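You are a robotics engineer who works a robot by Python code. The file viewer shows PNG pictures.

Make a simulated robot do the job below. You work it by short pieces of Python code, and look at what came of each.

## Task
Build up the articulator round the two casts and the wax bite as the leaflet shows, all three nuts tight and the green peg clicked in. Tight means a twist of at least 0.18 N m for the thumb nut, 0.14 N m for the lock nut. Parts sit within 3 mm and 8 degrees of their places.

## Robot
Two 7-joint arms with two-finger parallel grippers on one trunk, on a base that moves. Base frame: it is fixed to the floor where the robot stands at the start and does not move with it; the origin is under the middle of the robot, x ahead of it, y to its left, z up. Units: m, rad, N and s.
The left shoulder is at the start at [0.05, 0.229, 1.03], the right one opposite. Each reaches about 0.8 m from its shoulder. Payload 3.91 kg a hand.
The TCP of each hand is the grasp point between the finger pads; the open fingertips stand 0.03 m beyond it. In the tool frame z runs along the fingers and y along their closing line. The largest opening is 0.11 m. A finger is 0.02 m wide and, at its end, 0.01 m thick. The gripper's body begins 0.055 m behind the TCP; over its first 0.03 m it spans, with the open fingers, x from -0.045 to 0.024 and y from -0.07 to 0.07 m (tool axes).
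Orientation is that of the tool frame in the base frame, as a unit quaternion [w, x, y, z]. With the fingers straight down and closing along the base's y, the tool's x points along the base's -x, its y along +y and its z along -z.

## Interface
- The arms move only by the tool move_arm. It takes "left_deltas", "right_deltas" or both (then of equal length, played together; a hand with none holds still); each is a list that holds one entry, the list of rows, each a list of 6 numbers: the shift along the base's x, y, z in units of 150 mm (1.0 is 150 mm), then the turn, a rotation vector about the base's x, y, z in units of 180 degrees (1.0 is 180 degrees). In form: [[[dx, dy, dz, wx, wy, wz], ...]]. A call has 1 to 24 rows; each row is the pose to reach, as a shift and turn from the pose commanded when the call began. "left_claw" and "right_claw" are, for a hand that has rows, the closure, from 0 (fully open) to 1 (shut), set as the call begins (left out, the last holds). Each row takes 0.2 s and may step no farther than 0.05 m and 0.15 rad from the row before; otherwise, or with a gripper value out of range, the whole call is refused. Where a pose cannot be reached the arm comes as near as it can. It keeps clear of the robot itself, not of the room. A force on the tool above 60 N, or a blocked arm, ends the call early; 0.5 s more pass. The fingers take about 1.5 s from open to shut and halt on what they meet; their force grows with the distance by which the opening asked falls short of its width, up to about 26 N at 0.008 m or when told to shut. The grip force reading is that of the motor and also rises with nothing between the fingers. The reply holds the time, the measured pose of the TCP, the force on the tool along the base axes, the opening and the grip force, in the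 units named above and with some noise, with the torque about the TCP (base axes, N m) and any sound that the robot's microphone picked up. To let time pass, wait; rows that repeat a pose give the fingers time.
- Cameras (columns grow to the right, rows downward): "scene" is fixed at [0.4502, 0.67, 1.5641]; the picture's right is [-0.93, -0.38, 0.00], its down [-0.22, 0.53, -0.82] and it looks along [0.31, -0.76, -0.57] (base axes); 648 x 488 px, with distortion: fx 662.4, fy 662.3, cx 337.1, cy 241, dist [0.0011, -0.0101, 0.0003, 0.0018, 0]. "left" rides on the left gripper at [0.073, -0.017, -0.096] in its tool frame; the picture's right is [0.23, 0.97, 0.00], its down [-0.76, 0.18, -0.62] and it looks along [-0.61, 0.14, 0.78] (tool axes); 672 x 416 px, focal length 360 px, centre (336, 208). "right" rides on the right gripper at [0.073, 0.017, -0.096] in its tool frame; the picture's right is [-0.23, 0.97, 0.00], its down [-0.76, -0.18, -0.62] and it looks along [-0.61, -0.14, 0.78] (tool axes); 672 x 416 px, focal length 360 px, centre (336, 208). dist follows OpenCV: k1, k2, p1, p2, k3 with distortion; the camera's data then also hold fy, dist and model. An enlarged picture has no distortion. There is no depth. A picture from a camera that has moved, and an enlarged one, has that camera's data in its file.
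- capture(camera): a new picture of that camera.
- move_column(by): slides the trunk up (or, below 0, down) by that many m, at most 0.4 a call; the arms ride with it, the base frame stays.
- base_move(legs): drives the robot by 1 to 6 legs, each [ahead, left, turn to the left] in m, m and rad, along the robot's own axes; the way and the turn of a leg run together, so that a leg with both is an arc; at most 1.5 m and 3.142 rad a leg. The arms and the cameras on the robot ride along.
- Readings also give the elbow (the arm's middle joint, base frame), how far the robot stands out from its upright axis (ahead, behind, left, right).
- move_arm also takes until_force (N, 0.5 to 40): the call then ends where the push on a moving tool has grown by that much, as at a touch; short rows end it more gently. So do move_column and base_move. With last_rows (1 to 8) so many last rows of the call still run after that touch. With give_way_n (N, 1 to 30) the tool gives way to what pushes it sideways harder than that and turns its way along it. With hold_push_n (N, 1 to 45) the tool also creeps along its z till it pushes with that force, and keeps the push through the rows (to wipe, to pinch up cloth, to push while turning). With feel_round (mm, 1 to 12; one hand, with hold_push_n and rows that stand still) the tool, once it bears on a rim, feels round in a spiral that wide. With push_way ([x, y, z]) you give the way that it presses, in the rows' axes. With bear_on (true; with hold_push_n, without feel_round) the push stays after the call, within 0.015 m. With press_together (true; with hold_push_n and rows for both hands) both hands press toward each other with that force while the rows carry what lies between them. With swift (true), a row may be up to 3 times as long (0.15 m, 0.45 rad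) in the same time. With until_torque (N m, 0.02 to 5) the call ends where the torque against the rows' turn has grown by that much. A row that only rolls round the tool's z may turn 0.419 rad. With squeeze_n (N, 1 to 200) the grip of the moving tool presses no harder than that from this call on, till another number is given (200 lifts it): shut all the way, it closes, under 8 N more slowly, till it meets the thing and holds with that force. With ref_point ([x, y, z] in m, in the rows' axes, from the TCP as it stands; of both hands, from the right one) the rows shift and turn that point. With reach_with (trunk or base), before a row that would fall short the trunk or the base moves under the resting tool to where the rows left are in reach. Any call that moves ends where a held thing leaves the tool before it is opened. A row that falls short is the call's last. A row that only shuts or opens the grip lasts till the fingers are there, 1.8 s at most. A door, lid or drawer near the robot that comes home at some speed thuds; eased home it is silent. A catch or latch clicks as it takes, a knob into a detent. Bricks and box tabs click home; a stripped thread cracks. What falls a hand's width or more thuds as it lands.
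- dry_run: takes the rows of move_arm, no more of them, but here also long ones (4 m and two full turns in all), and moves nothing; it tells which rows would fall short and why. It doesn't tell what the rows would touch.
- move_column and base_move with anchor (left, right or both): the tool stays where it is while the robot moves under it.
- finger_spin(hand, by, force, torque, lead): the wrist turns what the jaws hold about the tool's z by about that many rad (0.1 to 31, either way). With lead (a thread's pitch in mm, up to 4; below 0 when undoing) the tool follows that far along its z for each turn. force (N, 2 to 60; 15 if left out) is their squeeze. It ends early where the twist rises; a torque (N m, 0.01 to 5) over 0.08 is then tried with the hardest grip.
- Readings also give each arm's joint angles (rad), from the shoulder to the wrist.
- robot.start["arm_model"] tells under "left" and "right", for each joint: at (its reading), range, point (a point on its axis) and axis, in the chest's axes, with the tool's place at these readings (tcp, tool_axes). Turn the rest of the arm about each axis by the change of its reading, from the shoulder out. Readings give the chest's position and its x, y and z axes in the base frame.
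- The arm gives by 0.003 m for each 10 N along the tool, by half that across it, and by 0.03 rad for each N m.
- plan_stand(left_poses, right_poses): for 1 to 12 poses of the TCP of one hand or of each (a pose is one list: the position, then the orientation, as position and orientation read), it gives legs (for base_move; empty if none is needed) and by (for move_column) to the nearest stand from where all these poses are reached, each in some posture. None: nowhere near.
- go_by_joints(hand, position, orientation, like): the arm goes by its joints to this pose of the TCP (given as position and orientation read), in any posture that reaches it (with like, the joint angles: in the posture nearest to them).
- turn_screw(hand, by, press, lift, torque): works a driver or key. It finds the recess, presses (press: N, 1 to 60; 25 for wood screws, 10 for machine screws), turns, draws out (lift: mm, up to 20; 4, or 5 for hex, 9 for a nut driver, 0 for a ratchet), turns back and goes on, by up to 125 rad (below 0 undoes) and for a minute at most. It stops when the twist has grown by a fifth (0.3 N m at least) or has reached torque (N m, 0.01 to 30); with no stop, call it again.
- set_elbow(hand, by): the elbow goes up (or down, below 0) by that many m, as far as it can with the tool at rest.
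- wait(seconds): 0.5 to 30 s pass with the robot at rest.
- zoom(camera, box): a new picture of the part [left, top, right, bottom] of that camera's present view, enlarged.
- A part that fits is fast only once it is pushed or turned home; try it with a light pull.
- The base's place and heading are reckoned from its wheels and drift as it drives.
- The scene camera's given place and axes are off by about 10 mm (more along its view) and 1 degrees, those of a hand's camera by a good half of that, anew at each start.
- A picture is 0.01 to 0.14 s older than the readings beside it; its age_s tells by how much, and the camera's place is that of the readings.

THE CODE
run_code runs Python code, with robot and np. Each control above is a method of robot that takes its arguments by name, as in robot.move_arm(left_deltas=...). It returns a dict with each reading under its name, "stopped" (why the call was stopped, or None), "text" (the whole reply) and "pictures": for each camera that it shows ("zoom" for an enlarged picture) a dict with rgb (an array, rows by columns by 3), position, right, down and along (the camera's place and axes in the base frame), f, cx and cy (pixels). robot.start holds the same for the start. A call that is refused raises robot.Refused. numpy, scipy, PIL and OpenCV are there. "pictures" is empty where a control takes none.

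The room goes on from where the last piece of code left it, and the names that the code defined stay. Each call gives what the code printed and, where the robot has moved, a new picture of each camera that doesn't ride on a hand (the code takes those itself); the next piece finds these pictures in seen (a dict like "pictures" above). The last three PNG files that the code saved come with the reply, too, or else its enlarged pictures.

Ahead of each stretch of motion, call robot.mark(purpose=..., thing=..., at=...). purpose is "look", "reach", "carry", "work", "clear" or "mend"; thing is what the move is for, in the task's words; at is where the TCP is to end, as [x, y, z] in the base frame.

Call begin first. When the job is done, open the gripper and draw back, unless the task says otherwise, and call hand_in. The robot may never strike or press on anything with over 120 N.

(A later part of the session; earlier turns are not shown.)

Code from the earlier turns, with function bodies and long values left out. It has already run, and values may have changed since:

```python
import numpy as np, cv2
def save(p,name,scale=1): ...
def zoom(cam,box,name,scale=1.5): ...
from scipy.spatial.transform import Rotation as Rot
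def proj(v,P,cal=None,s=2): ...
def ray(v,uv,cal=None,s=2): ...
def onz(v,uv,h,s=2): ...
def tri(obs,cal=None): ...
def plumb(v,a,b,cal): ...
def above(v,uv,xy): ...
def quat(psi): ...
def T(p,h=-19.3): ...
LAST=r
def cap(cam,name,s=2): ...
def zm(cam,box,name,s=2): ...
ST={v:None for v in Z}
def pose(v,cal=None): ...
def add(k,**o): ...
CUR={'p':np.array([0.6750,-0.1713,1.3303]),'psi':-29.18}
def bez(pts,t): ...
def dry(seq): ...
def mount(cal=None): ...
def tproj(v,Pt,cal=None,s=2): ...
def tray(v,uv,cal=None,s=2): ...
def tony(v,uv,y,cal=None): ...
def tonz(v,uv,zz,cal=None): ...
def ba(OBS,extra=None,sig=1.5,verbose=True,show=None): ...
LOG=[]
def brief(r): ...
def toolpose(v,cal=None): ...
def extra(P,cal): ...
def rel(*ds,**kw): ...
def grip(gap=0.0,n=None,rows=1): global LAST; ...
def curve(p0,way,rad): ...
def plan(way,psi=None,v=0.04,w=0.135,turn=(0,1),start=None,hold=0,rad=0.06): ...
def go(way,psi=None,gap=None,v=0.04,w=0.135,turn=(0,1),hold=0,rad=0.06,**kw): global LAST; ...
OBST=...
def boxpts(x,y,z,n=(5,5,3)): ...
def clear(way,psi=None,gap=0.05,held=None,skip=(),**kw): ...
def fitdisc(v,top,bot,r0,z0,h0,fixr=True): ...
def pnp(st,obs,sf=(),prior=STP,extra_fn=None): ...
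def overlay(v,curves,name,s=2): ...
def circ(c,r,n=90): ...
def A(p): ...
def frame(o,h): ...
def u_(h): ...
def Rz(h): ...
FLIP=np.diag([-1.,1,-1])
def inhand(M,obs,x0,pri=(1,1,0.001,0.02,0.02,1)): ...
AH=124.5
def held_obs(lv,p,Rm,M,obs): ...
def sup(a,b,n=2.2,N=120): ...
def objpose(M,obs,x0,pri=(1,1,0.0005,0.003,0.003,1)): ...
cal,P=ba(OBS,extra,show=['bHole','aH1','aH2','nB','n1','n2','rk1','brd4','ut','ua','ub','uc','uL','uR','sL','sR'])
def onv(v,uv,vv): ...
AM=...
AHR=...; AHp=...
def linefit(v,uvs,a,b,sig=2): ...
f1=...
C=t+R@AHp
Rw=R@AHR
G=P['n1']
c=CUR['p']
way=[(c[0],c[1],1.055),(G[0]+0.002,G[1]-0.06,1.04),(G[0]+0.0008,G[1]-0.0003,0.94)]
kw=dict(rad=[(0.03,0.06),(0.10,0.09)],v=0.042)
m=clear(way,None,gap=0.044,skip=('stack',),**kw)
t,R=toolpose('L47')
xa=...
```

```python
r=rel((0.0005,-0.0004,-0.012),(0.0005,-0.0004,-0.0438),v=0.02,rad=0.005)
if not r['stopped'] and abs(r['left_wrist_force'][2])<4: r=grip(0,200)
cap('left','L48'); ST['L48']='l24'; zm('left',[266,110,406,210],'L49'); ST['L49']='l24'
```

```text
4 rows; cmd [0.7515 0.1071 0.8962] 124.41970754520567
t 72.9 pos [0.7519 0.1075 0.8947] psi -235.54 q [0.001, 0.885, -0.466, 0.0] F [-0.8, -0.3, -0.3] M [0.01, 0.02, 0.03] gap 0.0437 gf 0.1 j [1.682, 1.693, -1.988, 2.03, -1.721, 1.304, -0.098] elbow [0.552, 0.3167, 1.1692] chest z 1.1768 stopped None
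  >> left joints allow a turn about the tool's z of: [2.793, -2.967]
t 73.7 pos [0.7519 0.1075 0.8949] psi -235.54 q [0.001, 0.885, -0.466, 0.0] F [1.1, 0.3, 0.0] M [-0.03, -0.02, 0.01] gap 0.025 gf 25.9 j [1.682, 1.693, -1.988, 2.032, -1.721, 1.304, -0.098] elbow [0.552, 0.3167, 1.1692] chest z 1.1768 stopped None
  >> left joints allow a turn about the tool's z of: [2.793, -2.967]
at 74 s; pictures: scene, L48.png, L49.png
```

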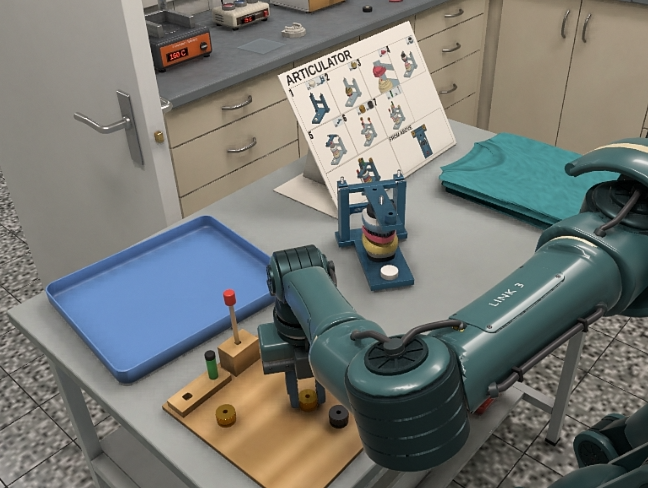

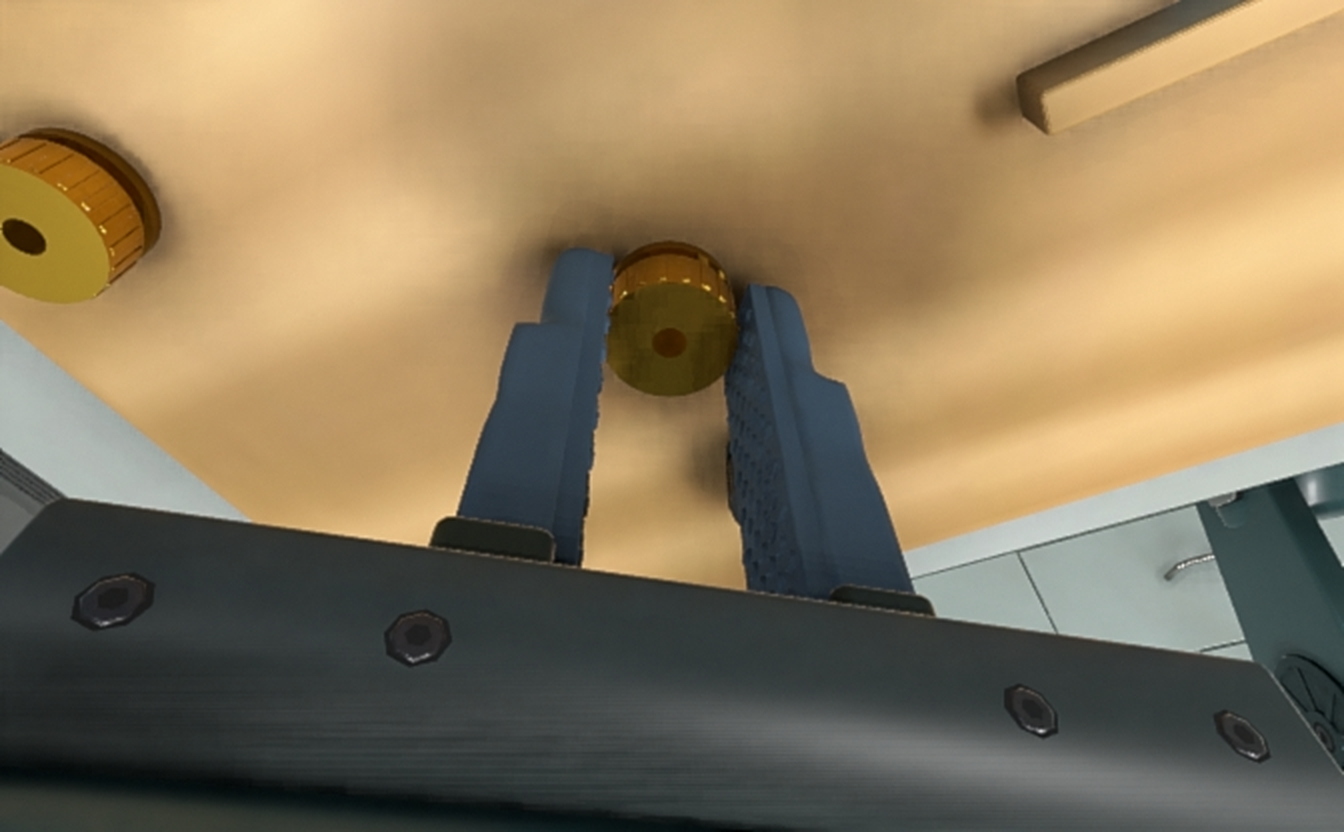

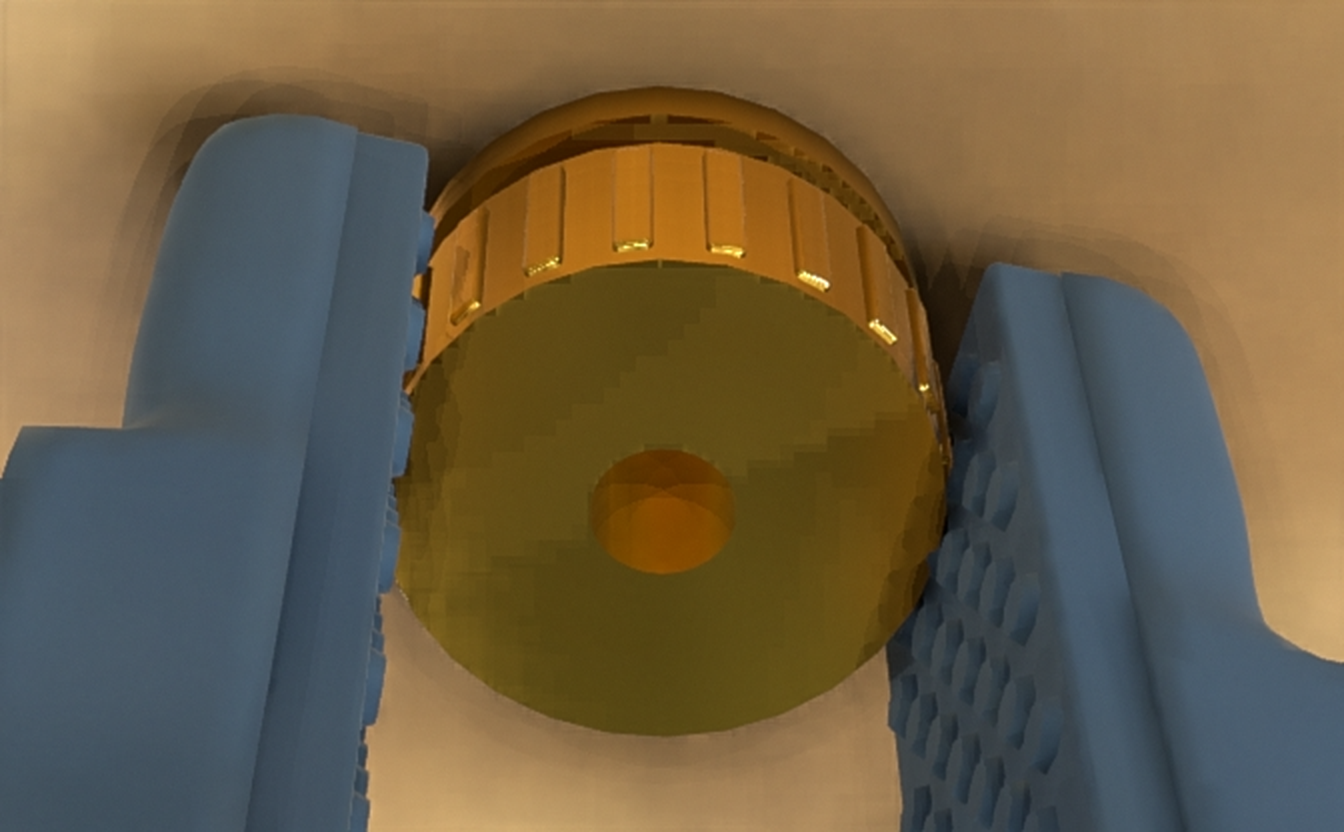

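```python
def fitnut(v,top,bot,z0=0.0197):
    d=fitdisc(v,top,bot,0.01293,z0,0.017); return d
dn=fitnut('L49',[(660,261),(660,736),(405,600),(928,585),(520,299),(800,291),(880,659),(460,668)],[(660,86),(500,143),(820,141)])
print(tonz('L49',(662,511),dn[2]))
NHp=np.array([dn[0],dn[1],dn[2]+0.017])
S=P['sR']; psi=CUR['psi']
T_=S-Rz(psi)@FLIP@NHp+np.array([0.0012,0.0002,0.0012]); print(T_)
c=CUR['p']; way=[(c[0],c[1],1.0),(0.762,-0.12,1.065),(T_[0],T_[1]+0.002,1.065),(T_[0],T_[1],T_[2]+0.014)]
kw=dict(rad=[(0.07,0.08),(0.08,0.08),(0.07,0.02)],v=0.042)
m=clear(way,None,gap=0.026,held=(0.013,0.037),**kw)
if m>0.008:
    robot.mark(purpose='carry',thing='first lock nut',at=[float(x) for x in T_])
    r=go(way,None,**kw)
    cap('left','L50'); ST['L50']='l25'; zm('left',[216,60,436,210],'L51'); ST['L51']='l25'; zm('scene',[330,140,438,221],'S21')
```

```text
fit [-0.001   0.      0.0195  0.013   0.0169] [ 0.8 -1.9  0.7 -0.3 -1.1  0.1  1.8  0.7  2.  -0.9 -1.7  0.1 -0.2 -0. ]
[-0.0008 -0.0001  0.0195]
[ 0.7776 -0.343   1.0271]
15 rows; near: {('held', 'postR'): 0.0156, ('fing', 'postR'): 0.0226}
15 rows; cmd [ 0.7776 -0.343   1.0411] 124.41970754520567
t 77.2 pos [ 0.7787 -0.3427  1.0397] psi -235.54 q [0.001, 0.885, -0.466, 0.0] F [0.9, 0.3, -1.4] M [-0.01, 0.02, 0.03] gap 0.025 gf 26.3 j [1.77, 0.284, -1.745, 1.197, -1.349, 1.532, 0.433] elbow [0.7107, -0.05, 1.2387] chest z 1.1794 stopped None
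  >> left joints allow a turn about the tool's z of: [3.316, -2.618]
at 77 s; pictures: scene, L50.png, L51.png, S21.png
```

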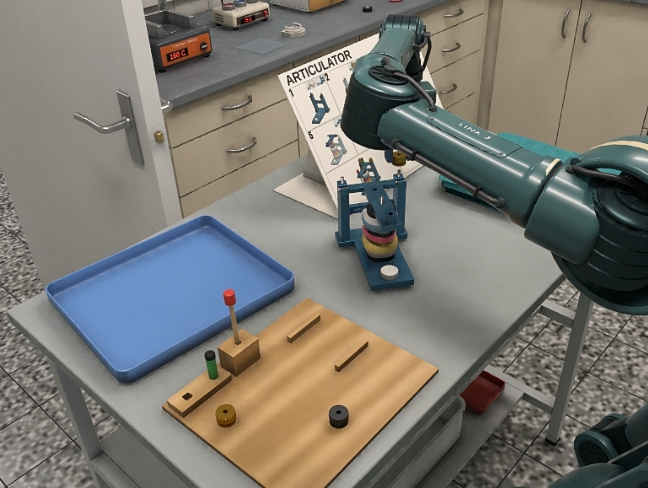

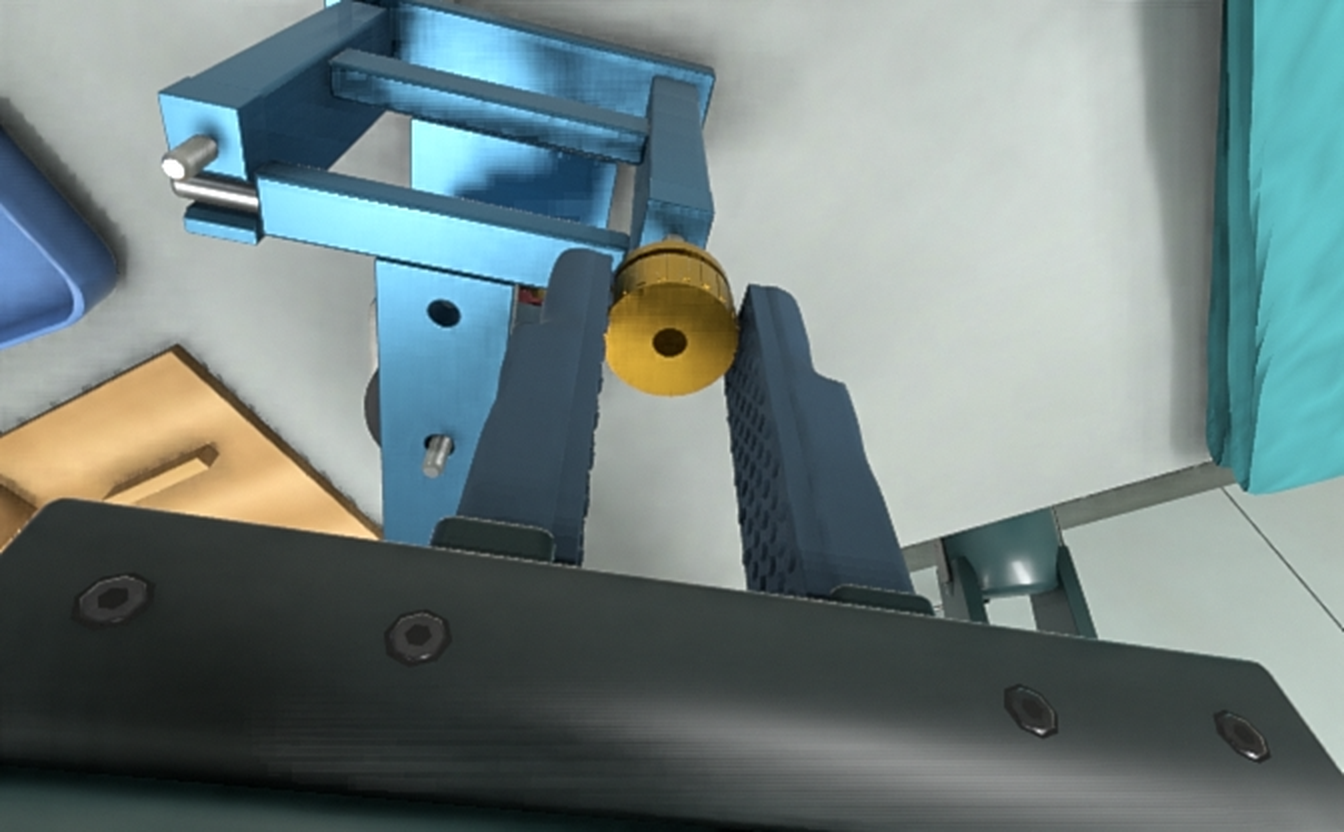

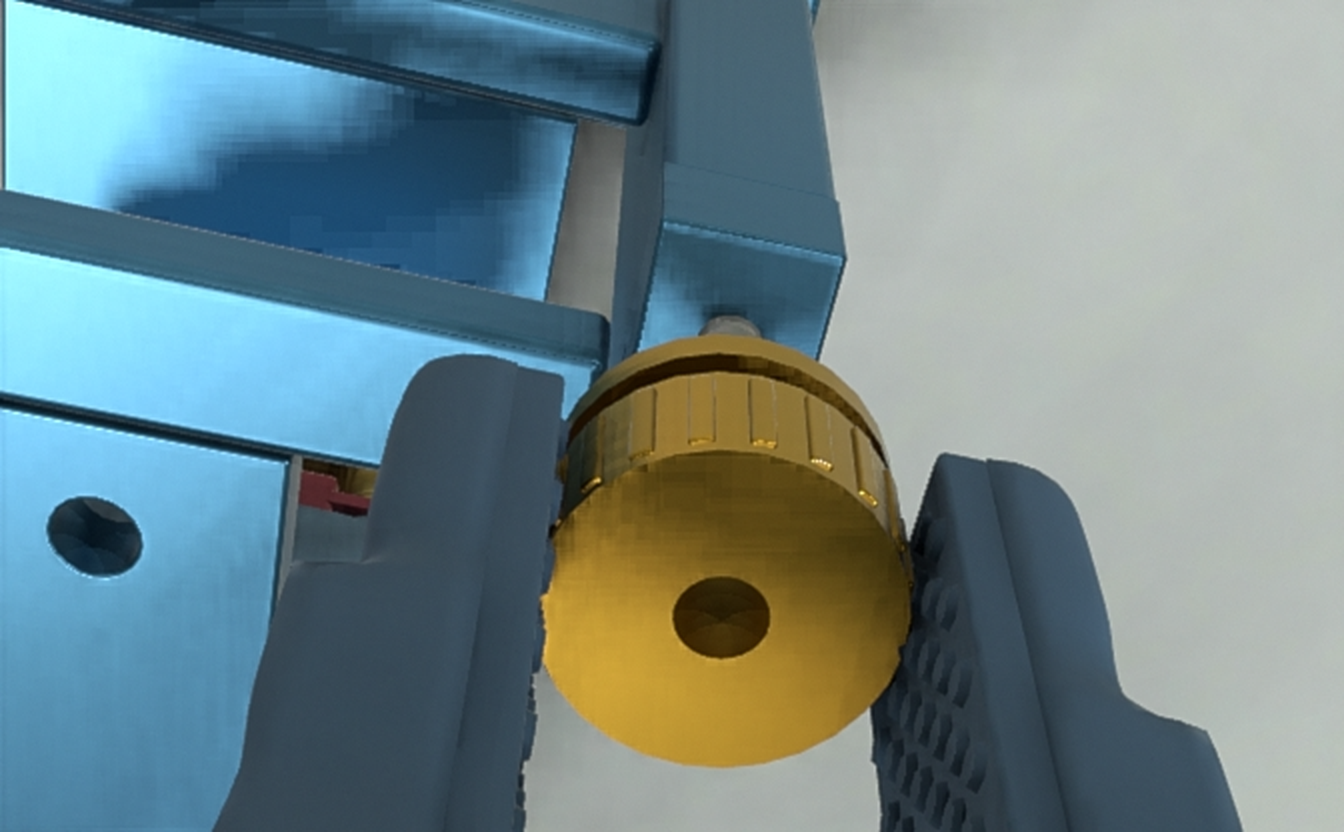

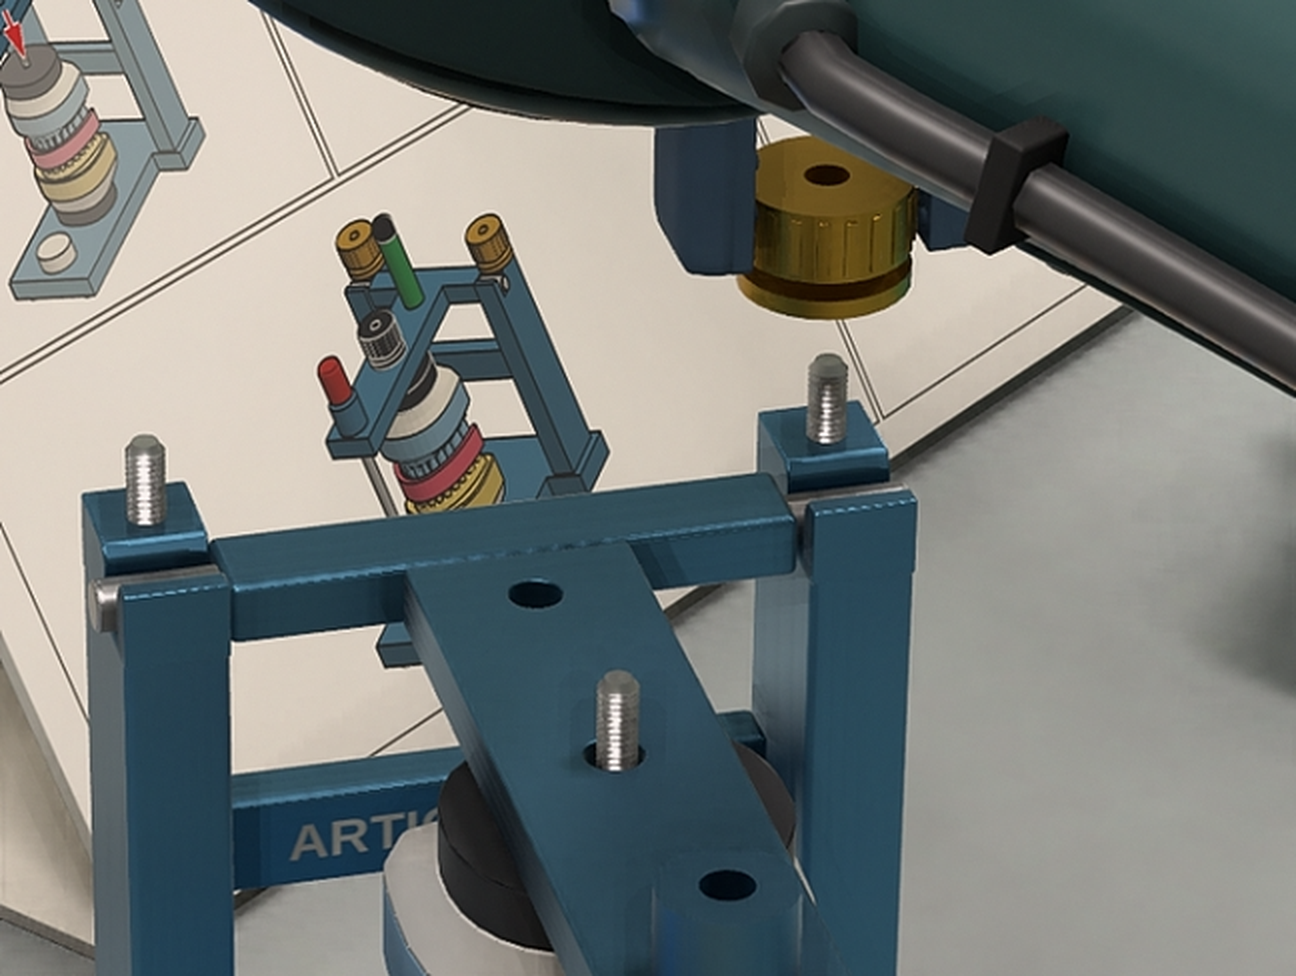

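```python
Ra=Rot.from_euler('ZYX',xa[[5,4,3]]).as_matrix()
P['H1']=xa[:3]+Ra@AM['aH1']; P['BO']=xa[:3]+Ra@AM['aBoss']; P['UT']=onz('S20',(714,438),0.9873); P['F1']=xa[:3]+Ra@AM['aF1']; P['F2']=xa[:3]+Ra@AM['aF2']
for k,a,b in [('pLo',(202,218),(825,773)),('pLi',(307,206),(745,722)),('pRi',(879,136),(252,406)),('pRo',(980,125),(157,345))]: P[k]=tri({'h':a,'L4':b})
NM={'top':np.array([0,0,0.017])}
f1=held_obs('L50',NHp,FLIP,NM,[('S21','top',(826,174))])
pnp('l25',[('L50','sL',(174,169)),('L50','UT',(432,470)),('L50','brd2',(171,351)),('L51','H1',(95,536)),('L51','bJR',(577,121)),('L51','pRi',(663,220)),('L51','pRo',(847,258)),('L50','pLo',(160,93)),('L50','pLi',(238,108))],extra_fn=f1)
t,R=toolpose('L50'); C=t+R@NHp; print('tool',t,R[:,2],'nut',C,'to stud',P['sR']-C)
```

```text
l25 [-0.0003 -0.0017  0.001   0.0013  0.0015  0.0019] res [ 0.5  0.7 -1.1  3.1  0.4 -0.2  0.7 -1.  -0.6  1.8  0.4 -1.2  0.6 -1.3 -1.3 -1.2  0.8  1.8  0.7  0.1]
tool [ 0.7773 -0.3427  1.0398] [-0.002   0.0011 -1.    ] nut [ 0.7767 -0.3419  1.0034] to stud [-0.0009 -0.0005 -0.0139]
at 77 s; pictures: none, as the robot has not moved
```

```python
zA=LAST['left_position'][2]
r=rel((-0.0011,-0.0006,-0.005),(-0.0011,-0.0006,-0.026),v=0.003,rad=0.002,until_force=4)
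print('sank',zA-r['left_position'][2])
cap('left','L52'); ST['L52']='l26'; zm('left',[216,60,436,210],'L53'); ST['L53']='l26'; zm('scene',[330,140,438,221],'S22')
```

```text
11 rows; cmd [ 0.7765 -0.3436  1.0151] 124.41970754520567
t 79.3 pos [ 0.7757 -0.3422  1.0259] psi -235.44 q [0.0, 0.885, -0.465, 0.001] F [0.1, 0.3, 0.1] M [-0.02, 0.02, 0.0] gap 0.025 gf 26.0 j [1.749, 0.284, -1.752, 1.211, -1.363, 1.51, 0.445] elbow [0.7081, -0.0488, 1.2278] chest z 1.1794 stopped stopped in row 8 (left hand): the force on the tool changed by as much as was asked; the commanded pose now lies on the row's line, as far along as the tool got
  >> left joints allow a turn about the tool's z of: [3.316, -2.618]
  >> stopped in row 8 (left hand): the force on the tool changed by as much as was asked; the commanded pose now lies on the row's line, as far along as the tool got
sank 0.013800000000000034
at 79 s; pictures: scene, L52.png, L53.png, S22.png
```

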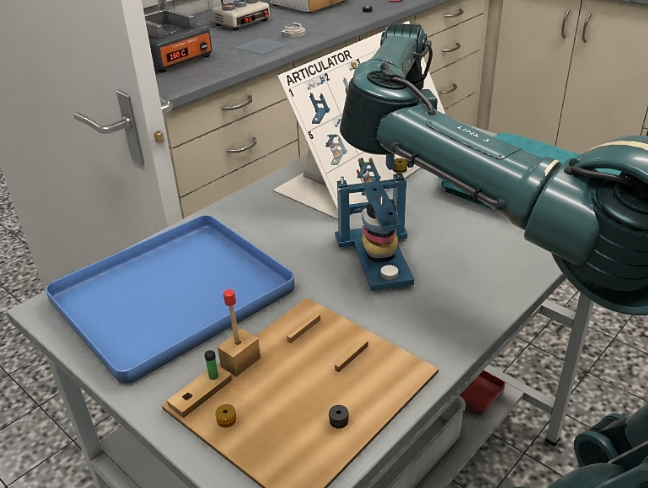

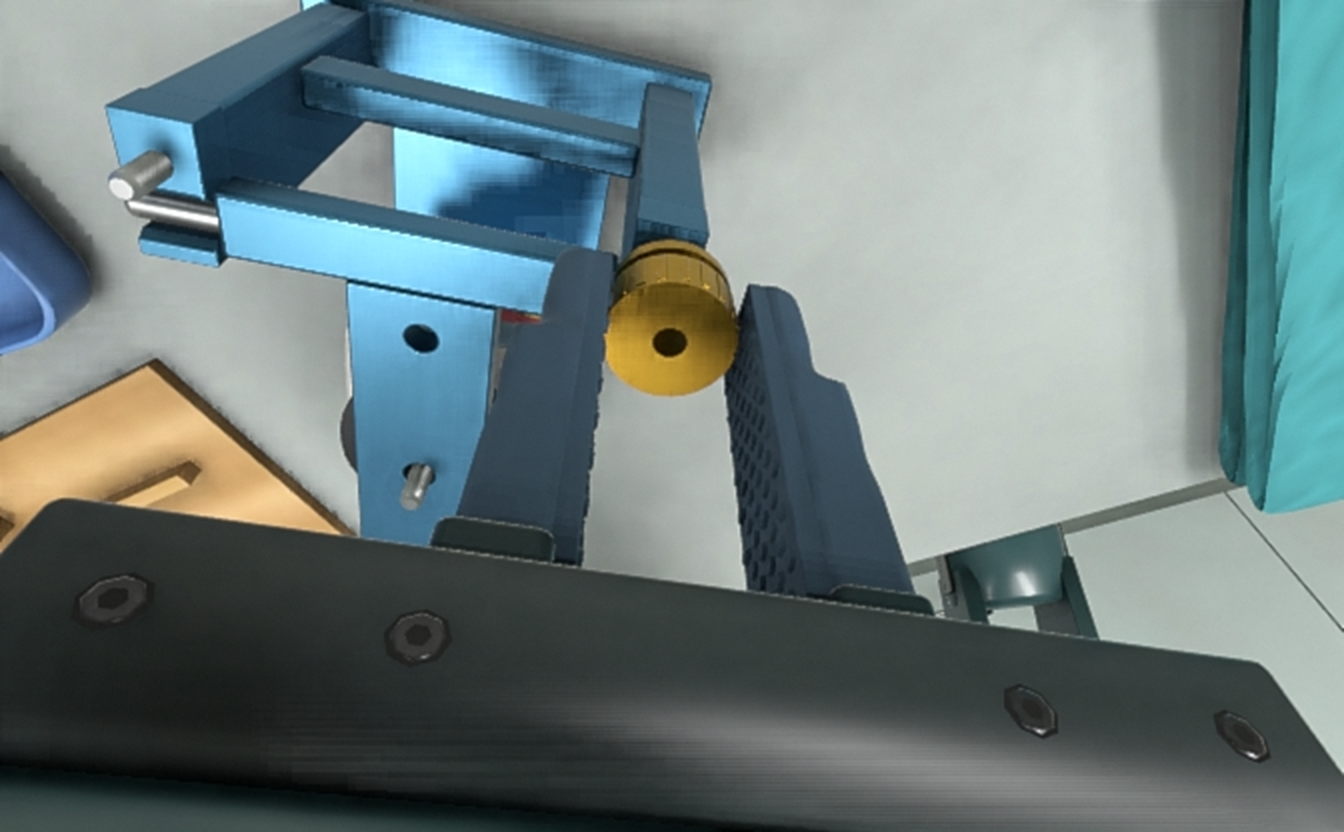

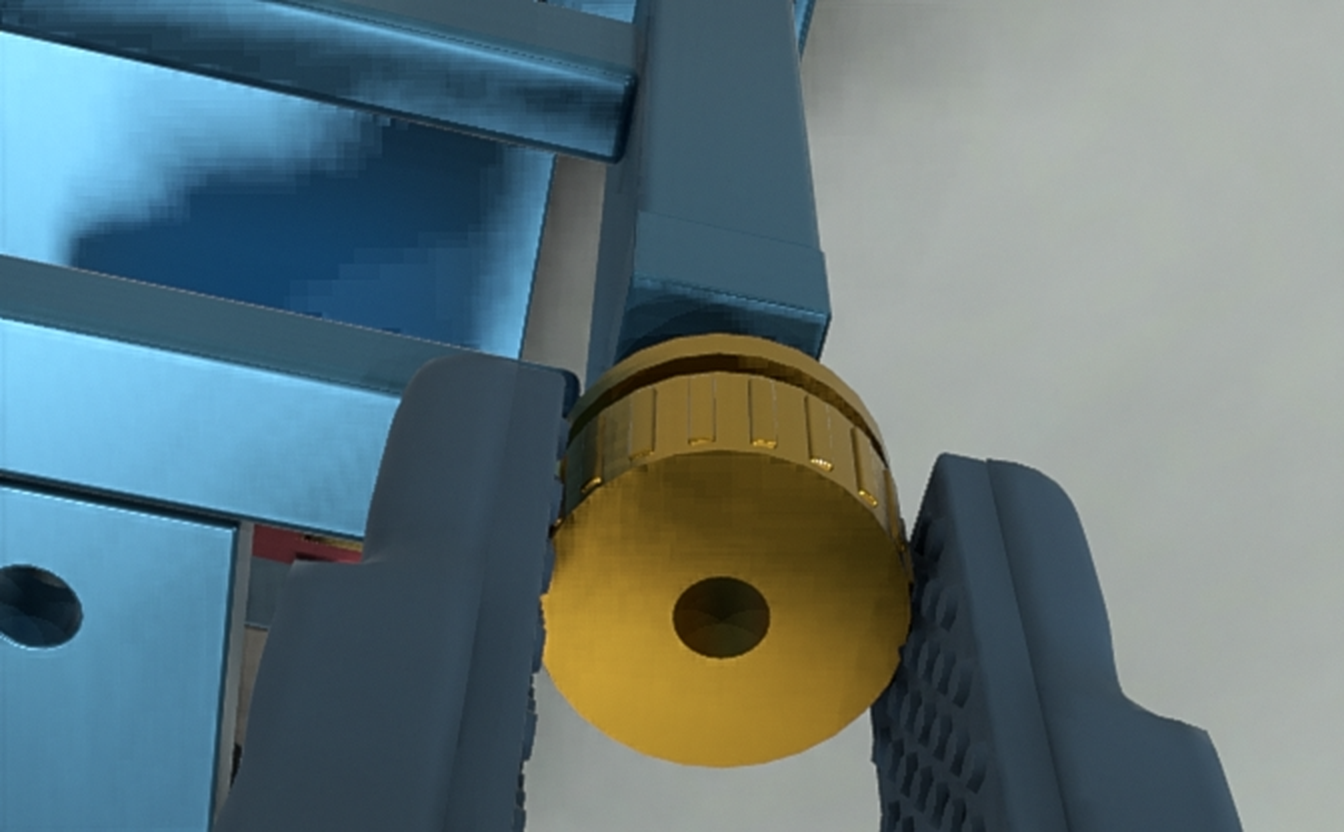

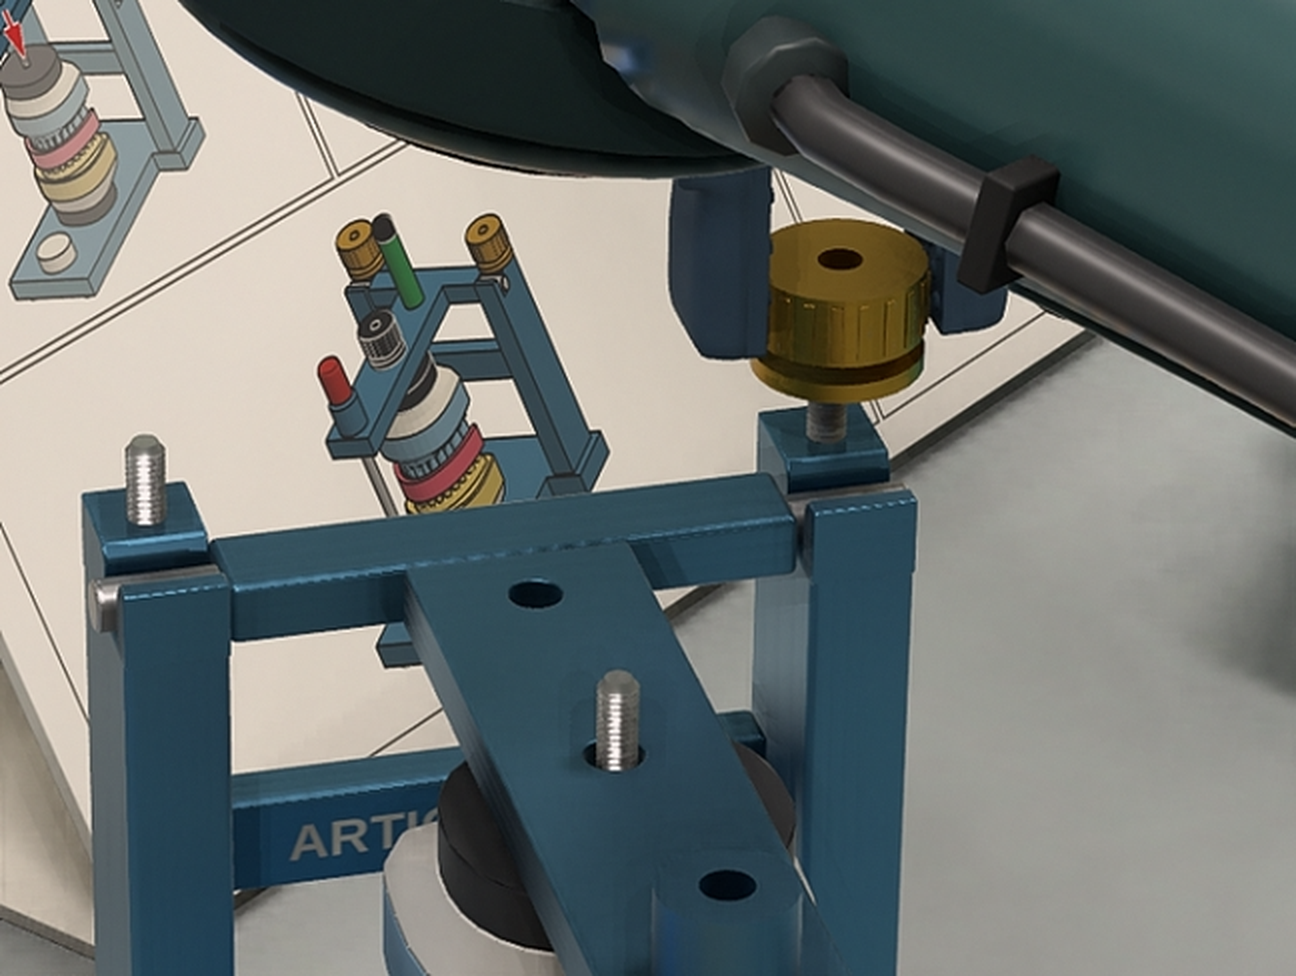

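```python
f1=held_obs('L52',NHp,FLIP,NM,[('S22','top',(840,258))])
pnp('l26',[('L52','sL',(121,188)),('L52','UT',(409,504)),('L52','brd2',(150,366)),('L52','H1',(421,338)),('L53','pRi',(633,277)),('L53','pRo',(831,318)),('L52','pLo',(106,107)),('L52','pLi',(192,123))],extra_fn=f1)
t,R=toolpose('L52'); C=t+R@NHp; print('tool',t,R[:,2],'nut',C,'to stud',P['sR']-C)
for r in LOG[-2:]: print(r['left_position'],r['left_joint angles'],r['chest position'])
```

```text
l26 [-0.0004 -0.0006 -0.0001  0.0017 -0.0003  0.0002] res [ 0.8  1.5 -0.9  2.2 -1.6  0.1 -0.1  0.1 -0.  -0.7  0.1 -1.1 -0.1 -1.9  1.5  1.5  0.6 -0.1]
tool [ 0.775  -0.3436  1.0261] [-0.0001 -0.0005 -1.    ] nut [ 0.7745 -0.3428  0.9896] to stud [ 0.0013  0.0004 -0.0002]
[0.7787, -0.3427, 1.0397] [1.77, 0.284, -1.745, 1.197, -1.349, 1.532, 0.433] [0.2607, -0.14, 1.1794]
[0.7757, -0.3422, 1.0259] [1.749, 0.284, -1.752, 1.211, -1.363, 1.51, 0.445] [0.2607, -0.1399, 1.1794]
at 79 s; pictures: none, as the robot has not moved
```

```python
CUR['p']=np.array([0.7765,-0.3436,1.0265])
zA=LAST['left_position'][2]
r=rel((0.0011,0.0003,0.0),(0.0011,0.0003,-0.011),v=0.0016,rad=0.0004,until_force=4)
print('sank',zA-r['left_position'][2])
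cap('left','L54'); ST['L54']='l27'; zm('left',[216,60,436,210],'L55'); ST['L55']='l27'; zm('scene',[330,140,438,221],'S23')
```

```text
9 rows; cmd [ 0.7776 -0.3433  1.0155] 124.41970754520567
t 81.7 pos [ 0.7773 -0.3436  1.0177] psi -235.54 q [0.001, 0.885, -0.466, 0.0] F [-0.5, 0.7, -0.7] M [0.01, -0.01, 0.02] gap 0.025 gf 25.8 j [1.735, 0.286, -1.758, 1.21, -1.372, 1.496, 0.443] elbow [0.713, -0.0512, 1.2267] chest z 1.1794 stopped stopped in row 9 (left hand): the force on the tool changed by as much as was asked; the commanded pose now lies on the row's line, as far along as the tool got
  >> left joints allow a turn about the tool's z of: [3.316, -2.618]
  >> stopped in row 9 (left hand): the force on the tool changed by as much as was asked; the commanded pose now lies on the row's line, as far along as the tool got
sank 0.008199999999999985
at 82 s; pictures: scene, L54.png, L55.png, S23.png
```

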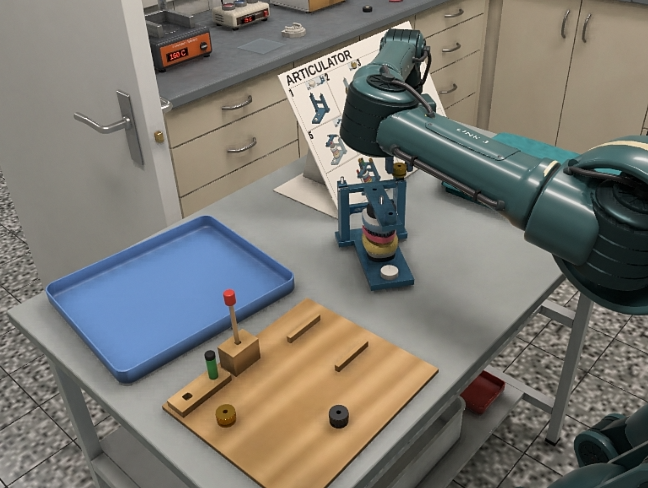

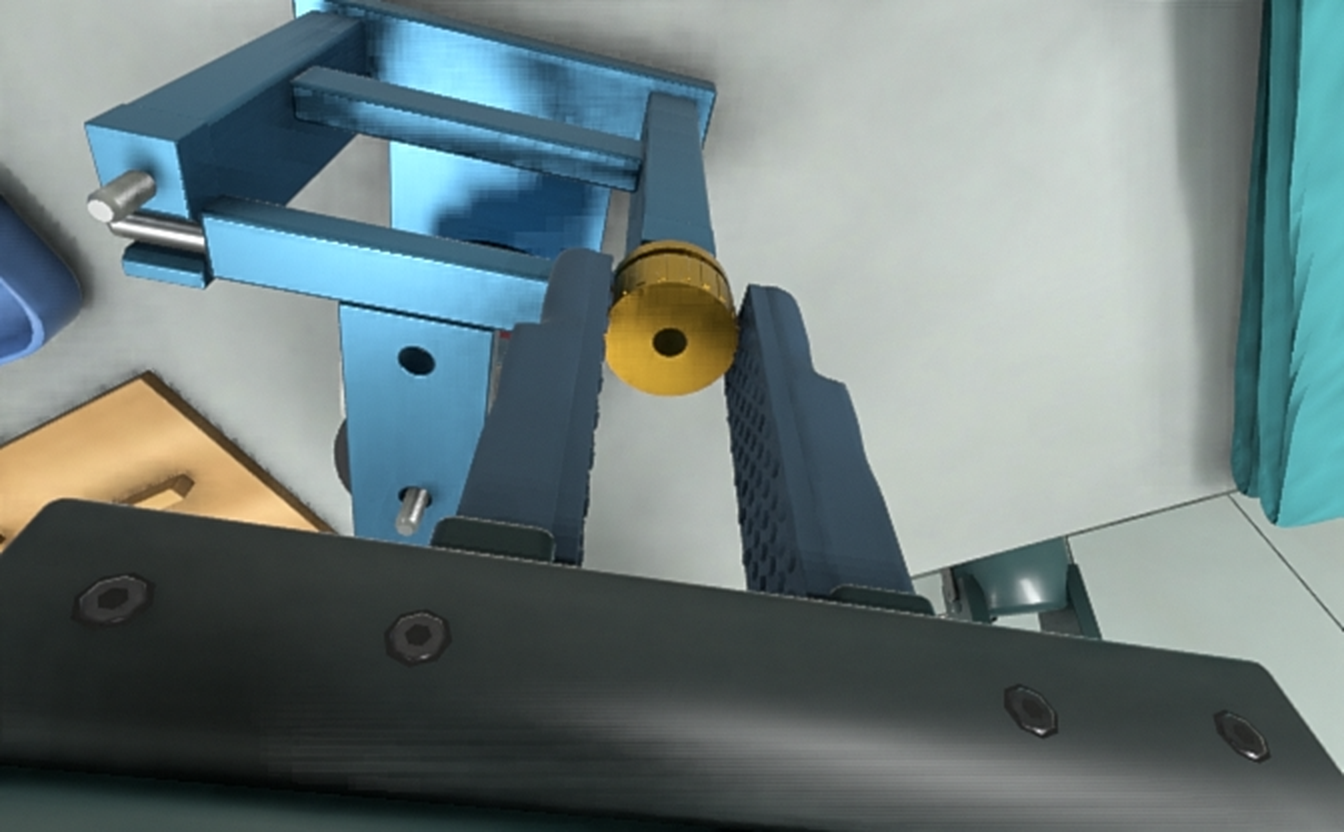

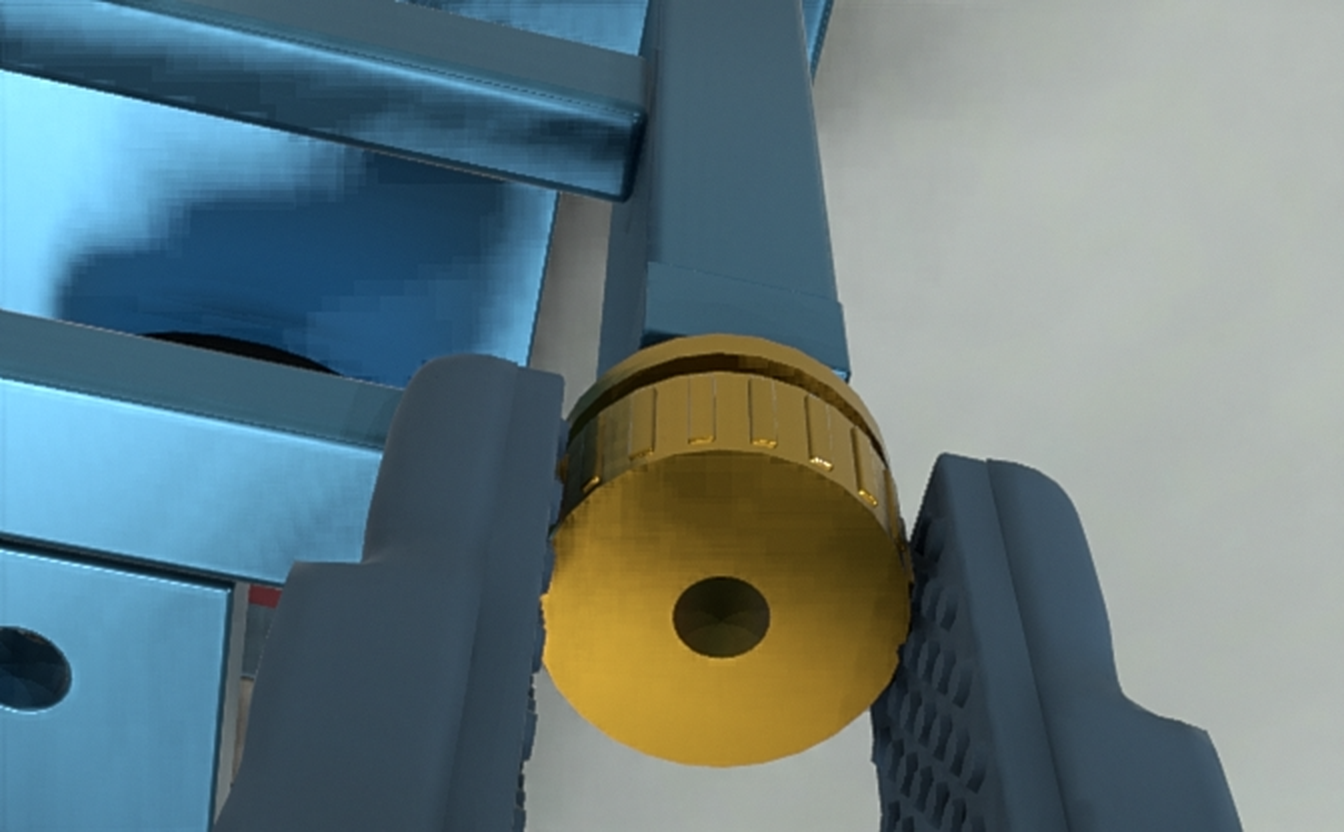

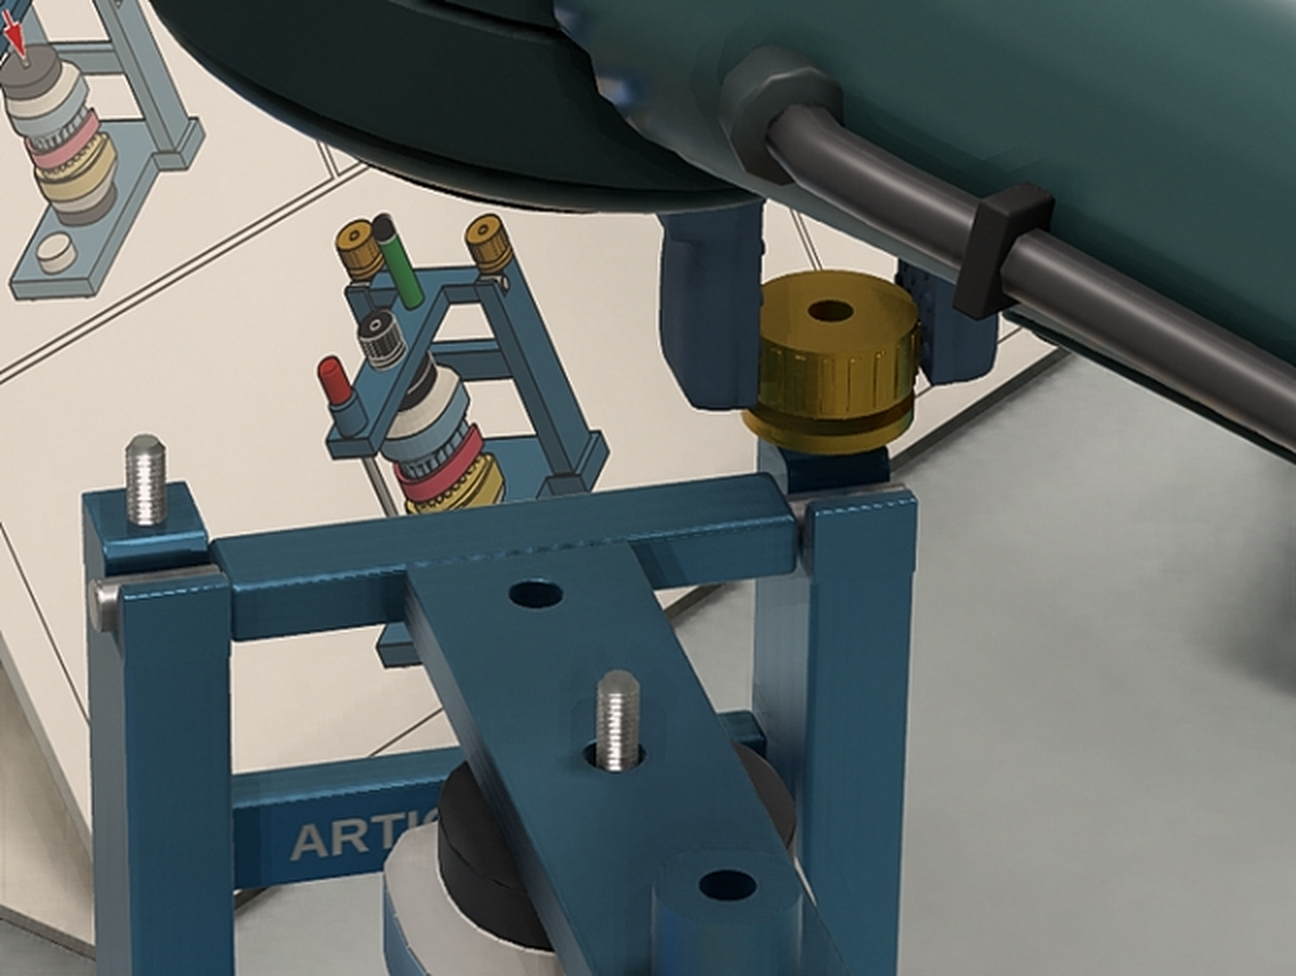

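```python
robot.mark(purpose='work',thing='first lock nut',at=[0.777,-0.343,1.013])
def spin(by,torque,lead=1.0,force=15):
    global LAST
    r=robot.finger_spin(hand='left',by=by,force=force,torque=torque,lead=lead); LAST=r; LOG.append(r); brief(r)
    q=r['left_orientation']; ps=np.degrees(2*np.arctan2(-q[1],q[2])); ps=CUR['psi']+(ps-CUR['psi']+180)%360-180
    CUR['psi']=ps; CUR['p']=np.array(r['left_position']); return r
r=spin(12.6,0.22)
cap('left','L56'); ST['L56']='l28'; zm('scene',[330,140,438,221],'S24')
```

```text
t 127.0 pos [ 0.7772 -0.342   1.0148] psi -237.49 q [-0.001, 0.877, -0.481, -0.004] F [-0.8, 0.2, -0.4] M [0.01, 0.02, -0.01] gap 0.0402 gf 0.0 j [1.593, 0.293, -1.522, 1.206, -1.564, 1.637, 0.419] elbow [0.7136, -0.0521, 1.1872] chest z 1.1794 stopped None
  >> fingers rolled: 12.601
  >> strokes: 6
at 127 s; pictures: scene, L56.png, S24.png
```

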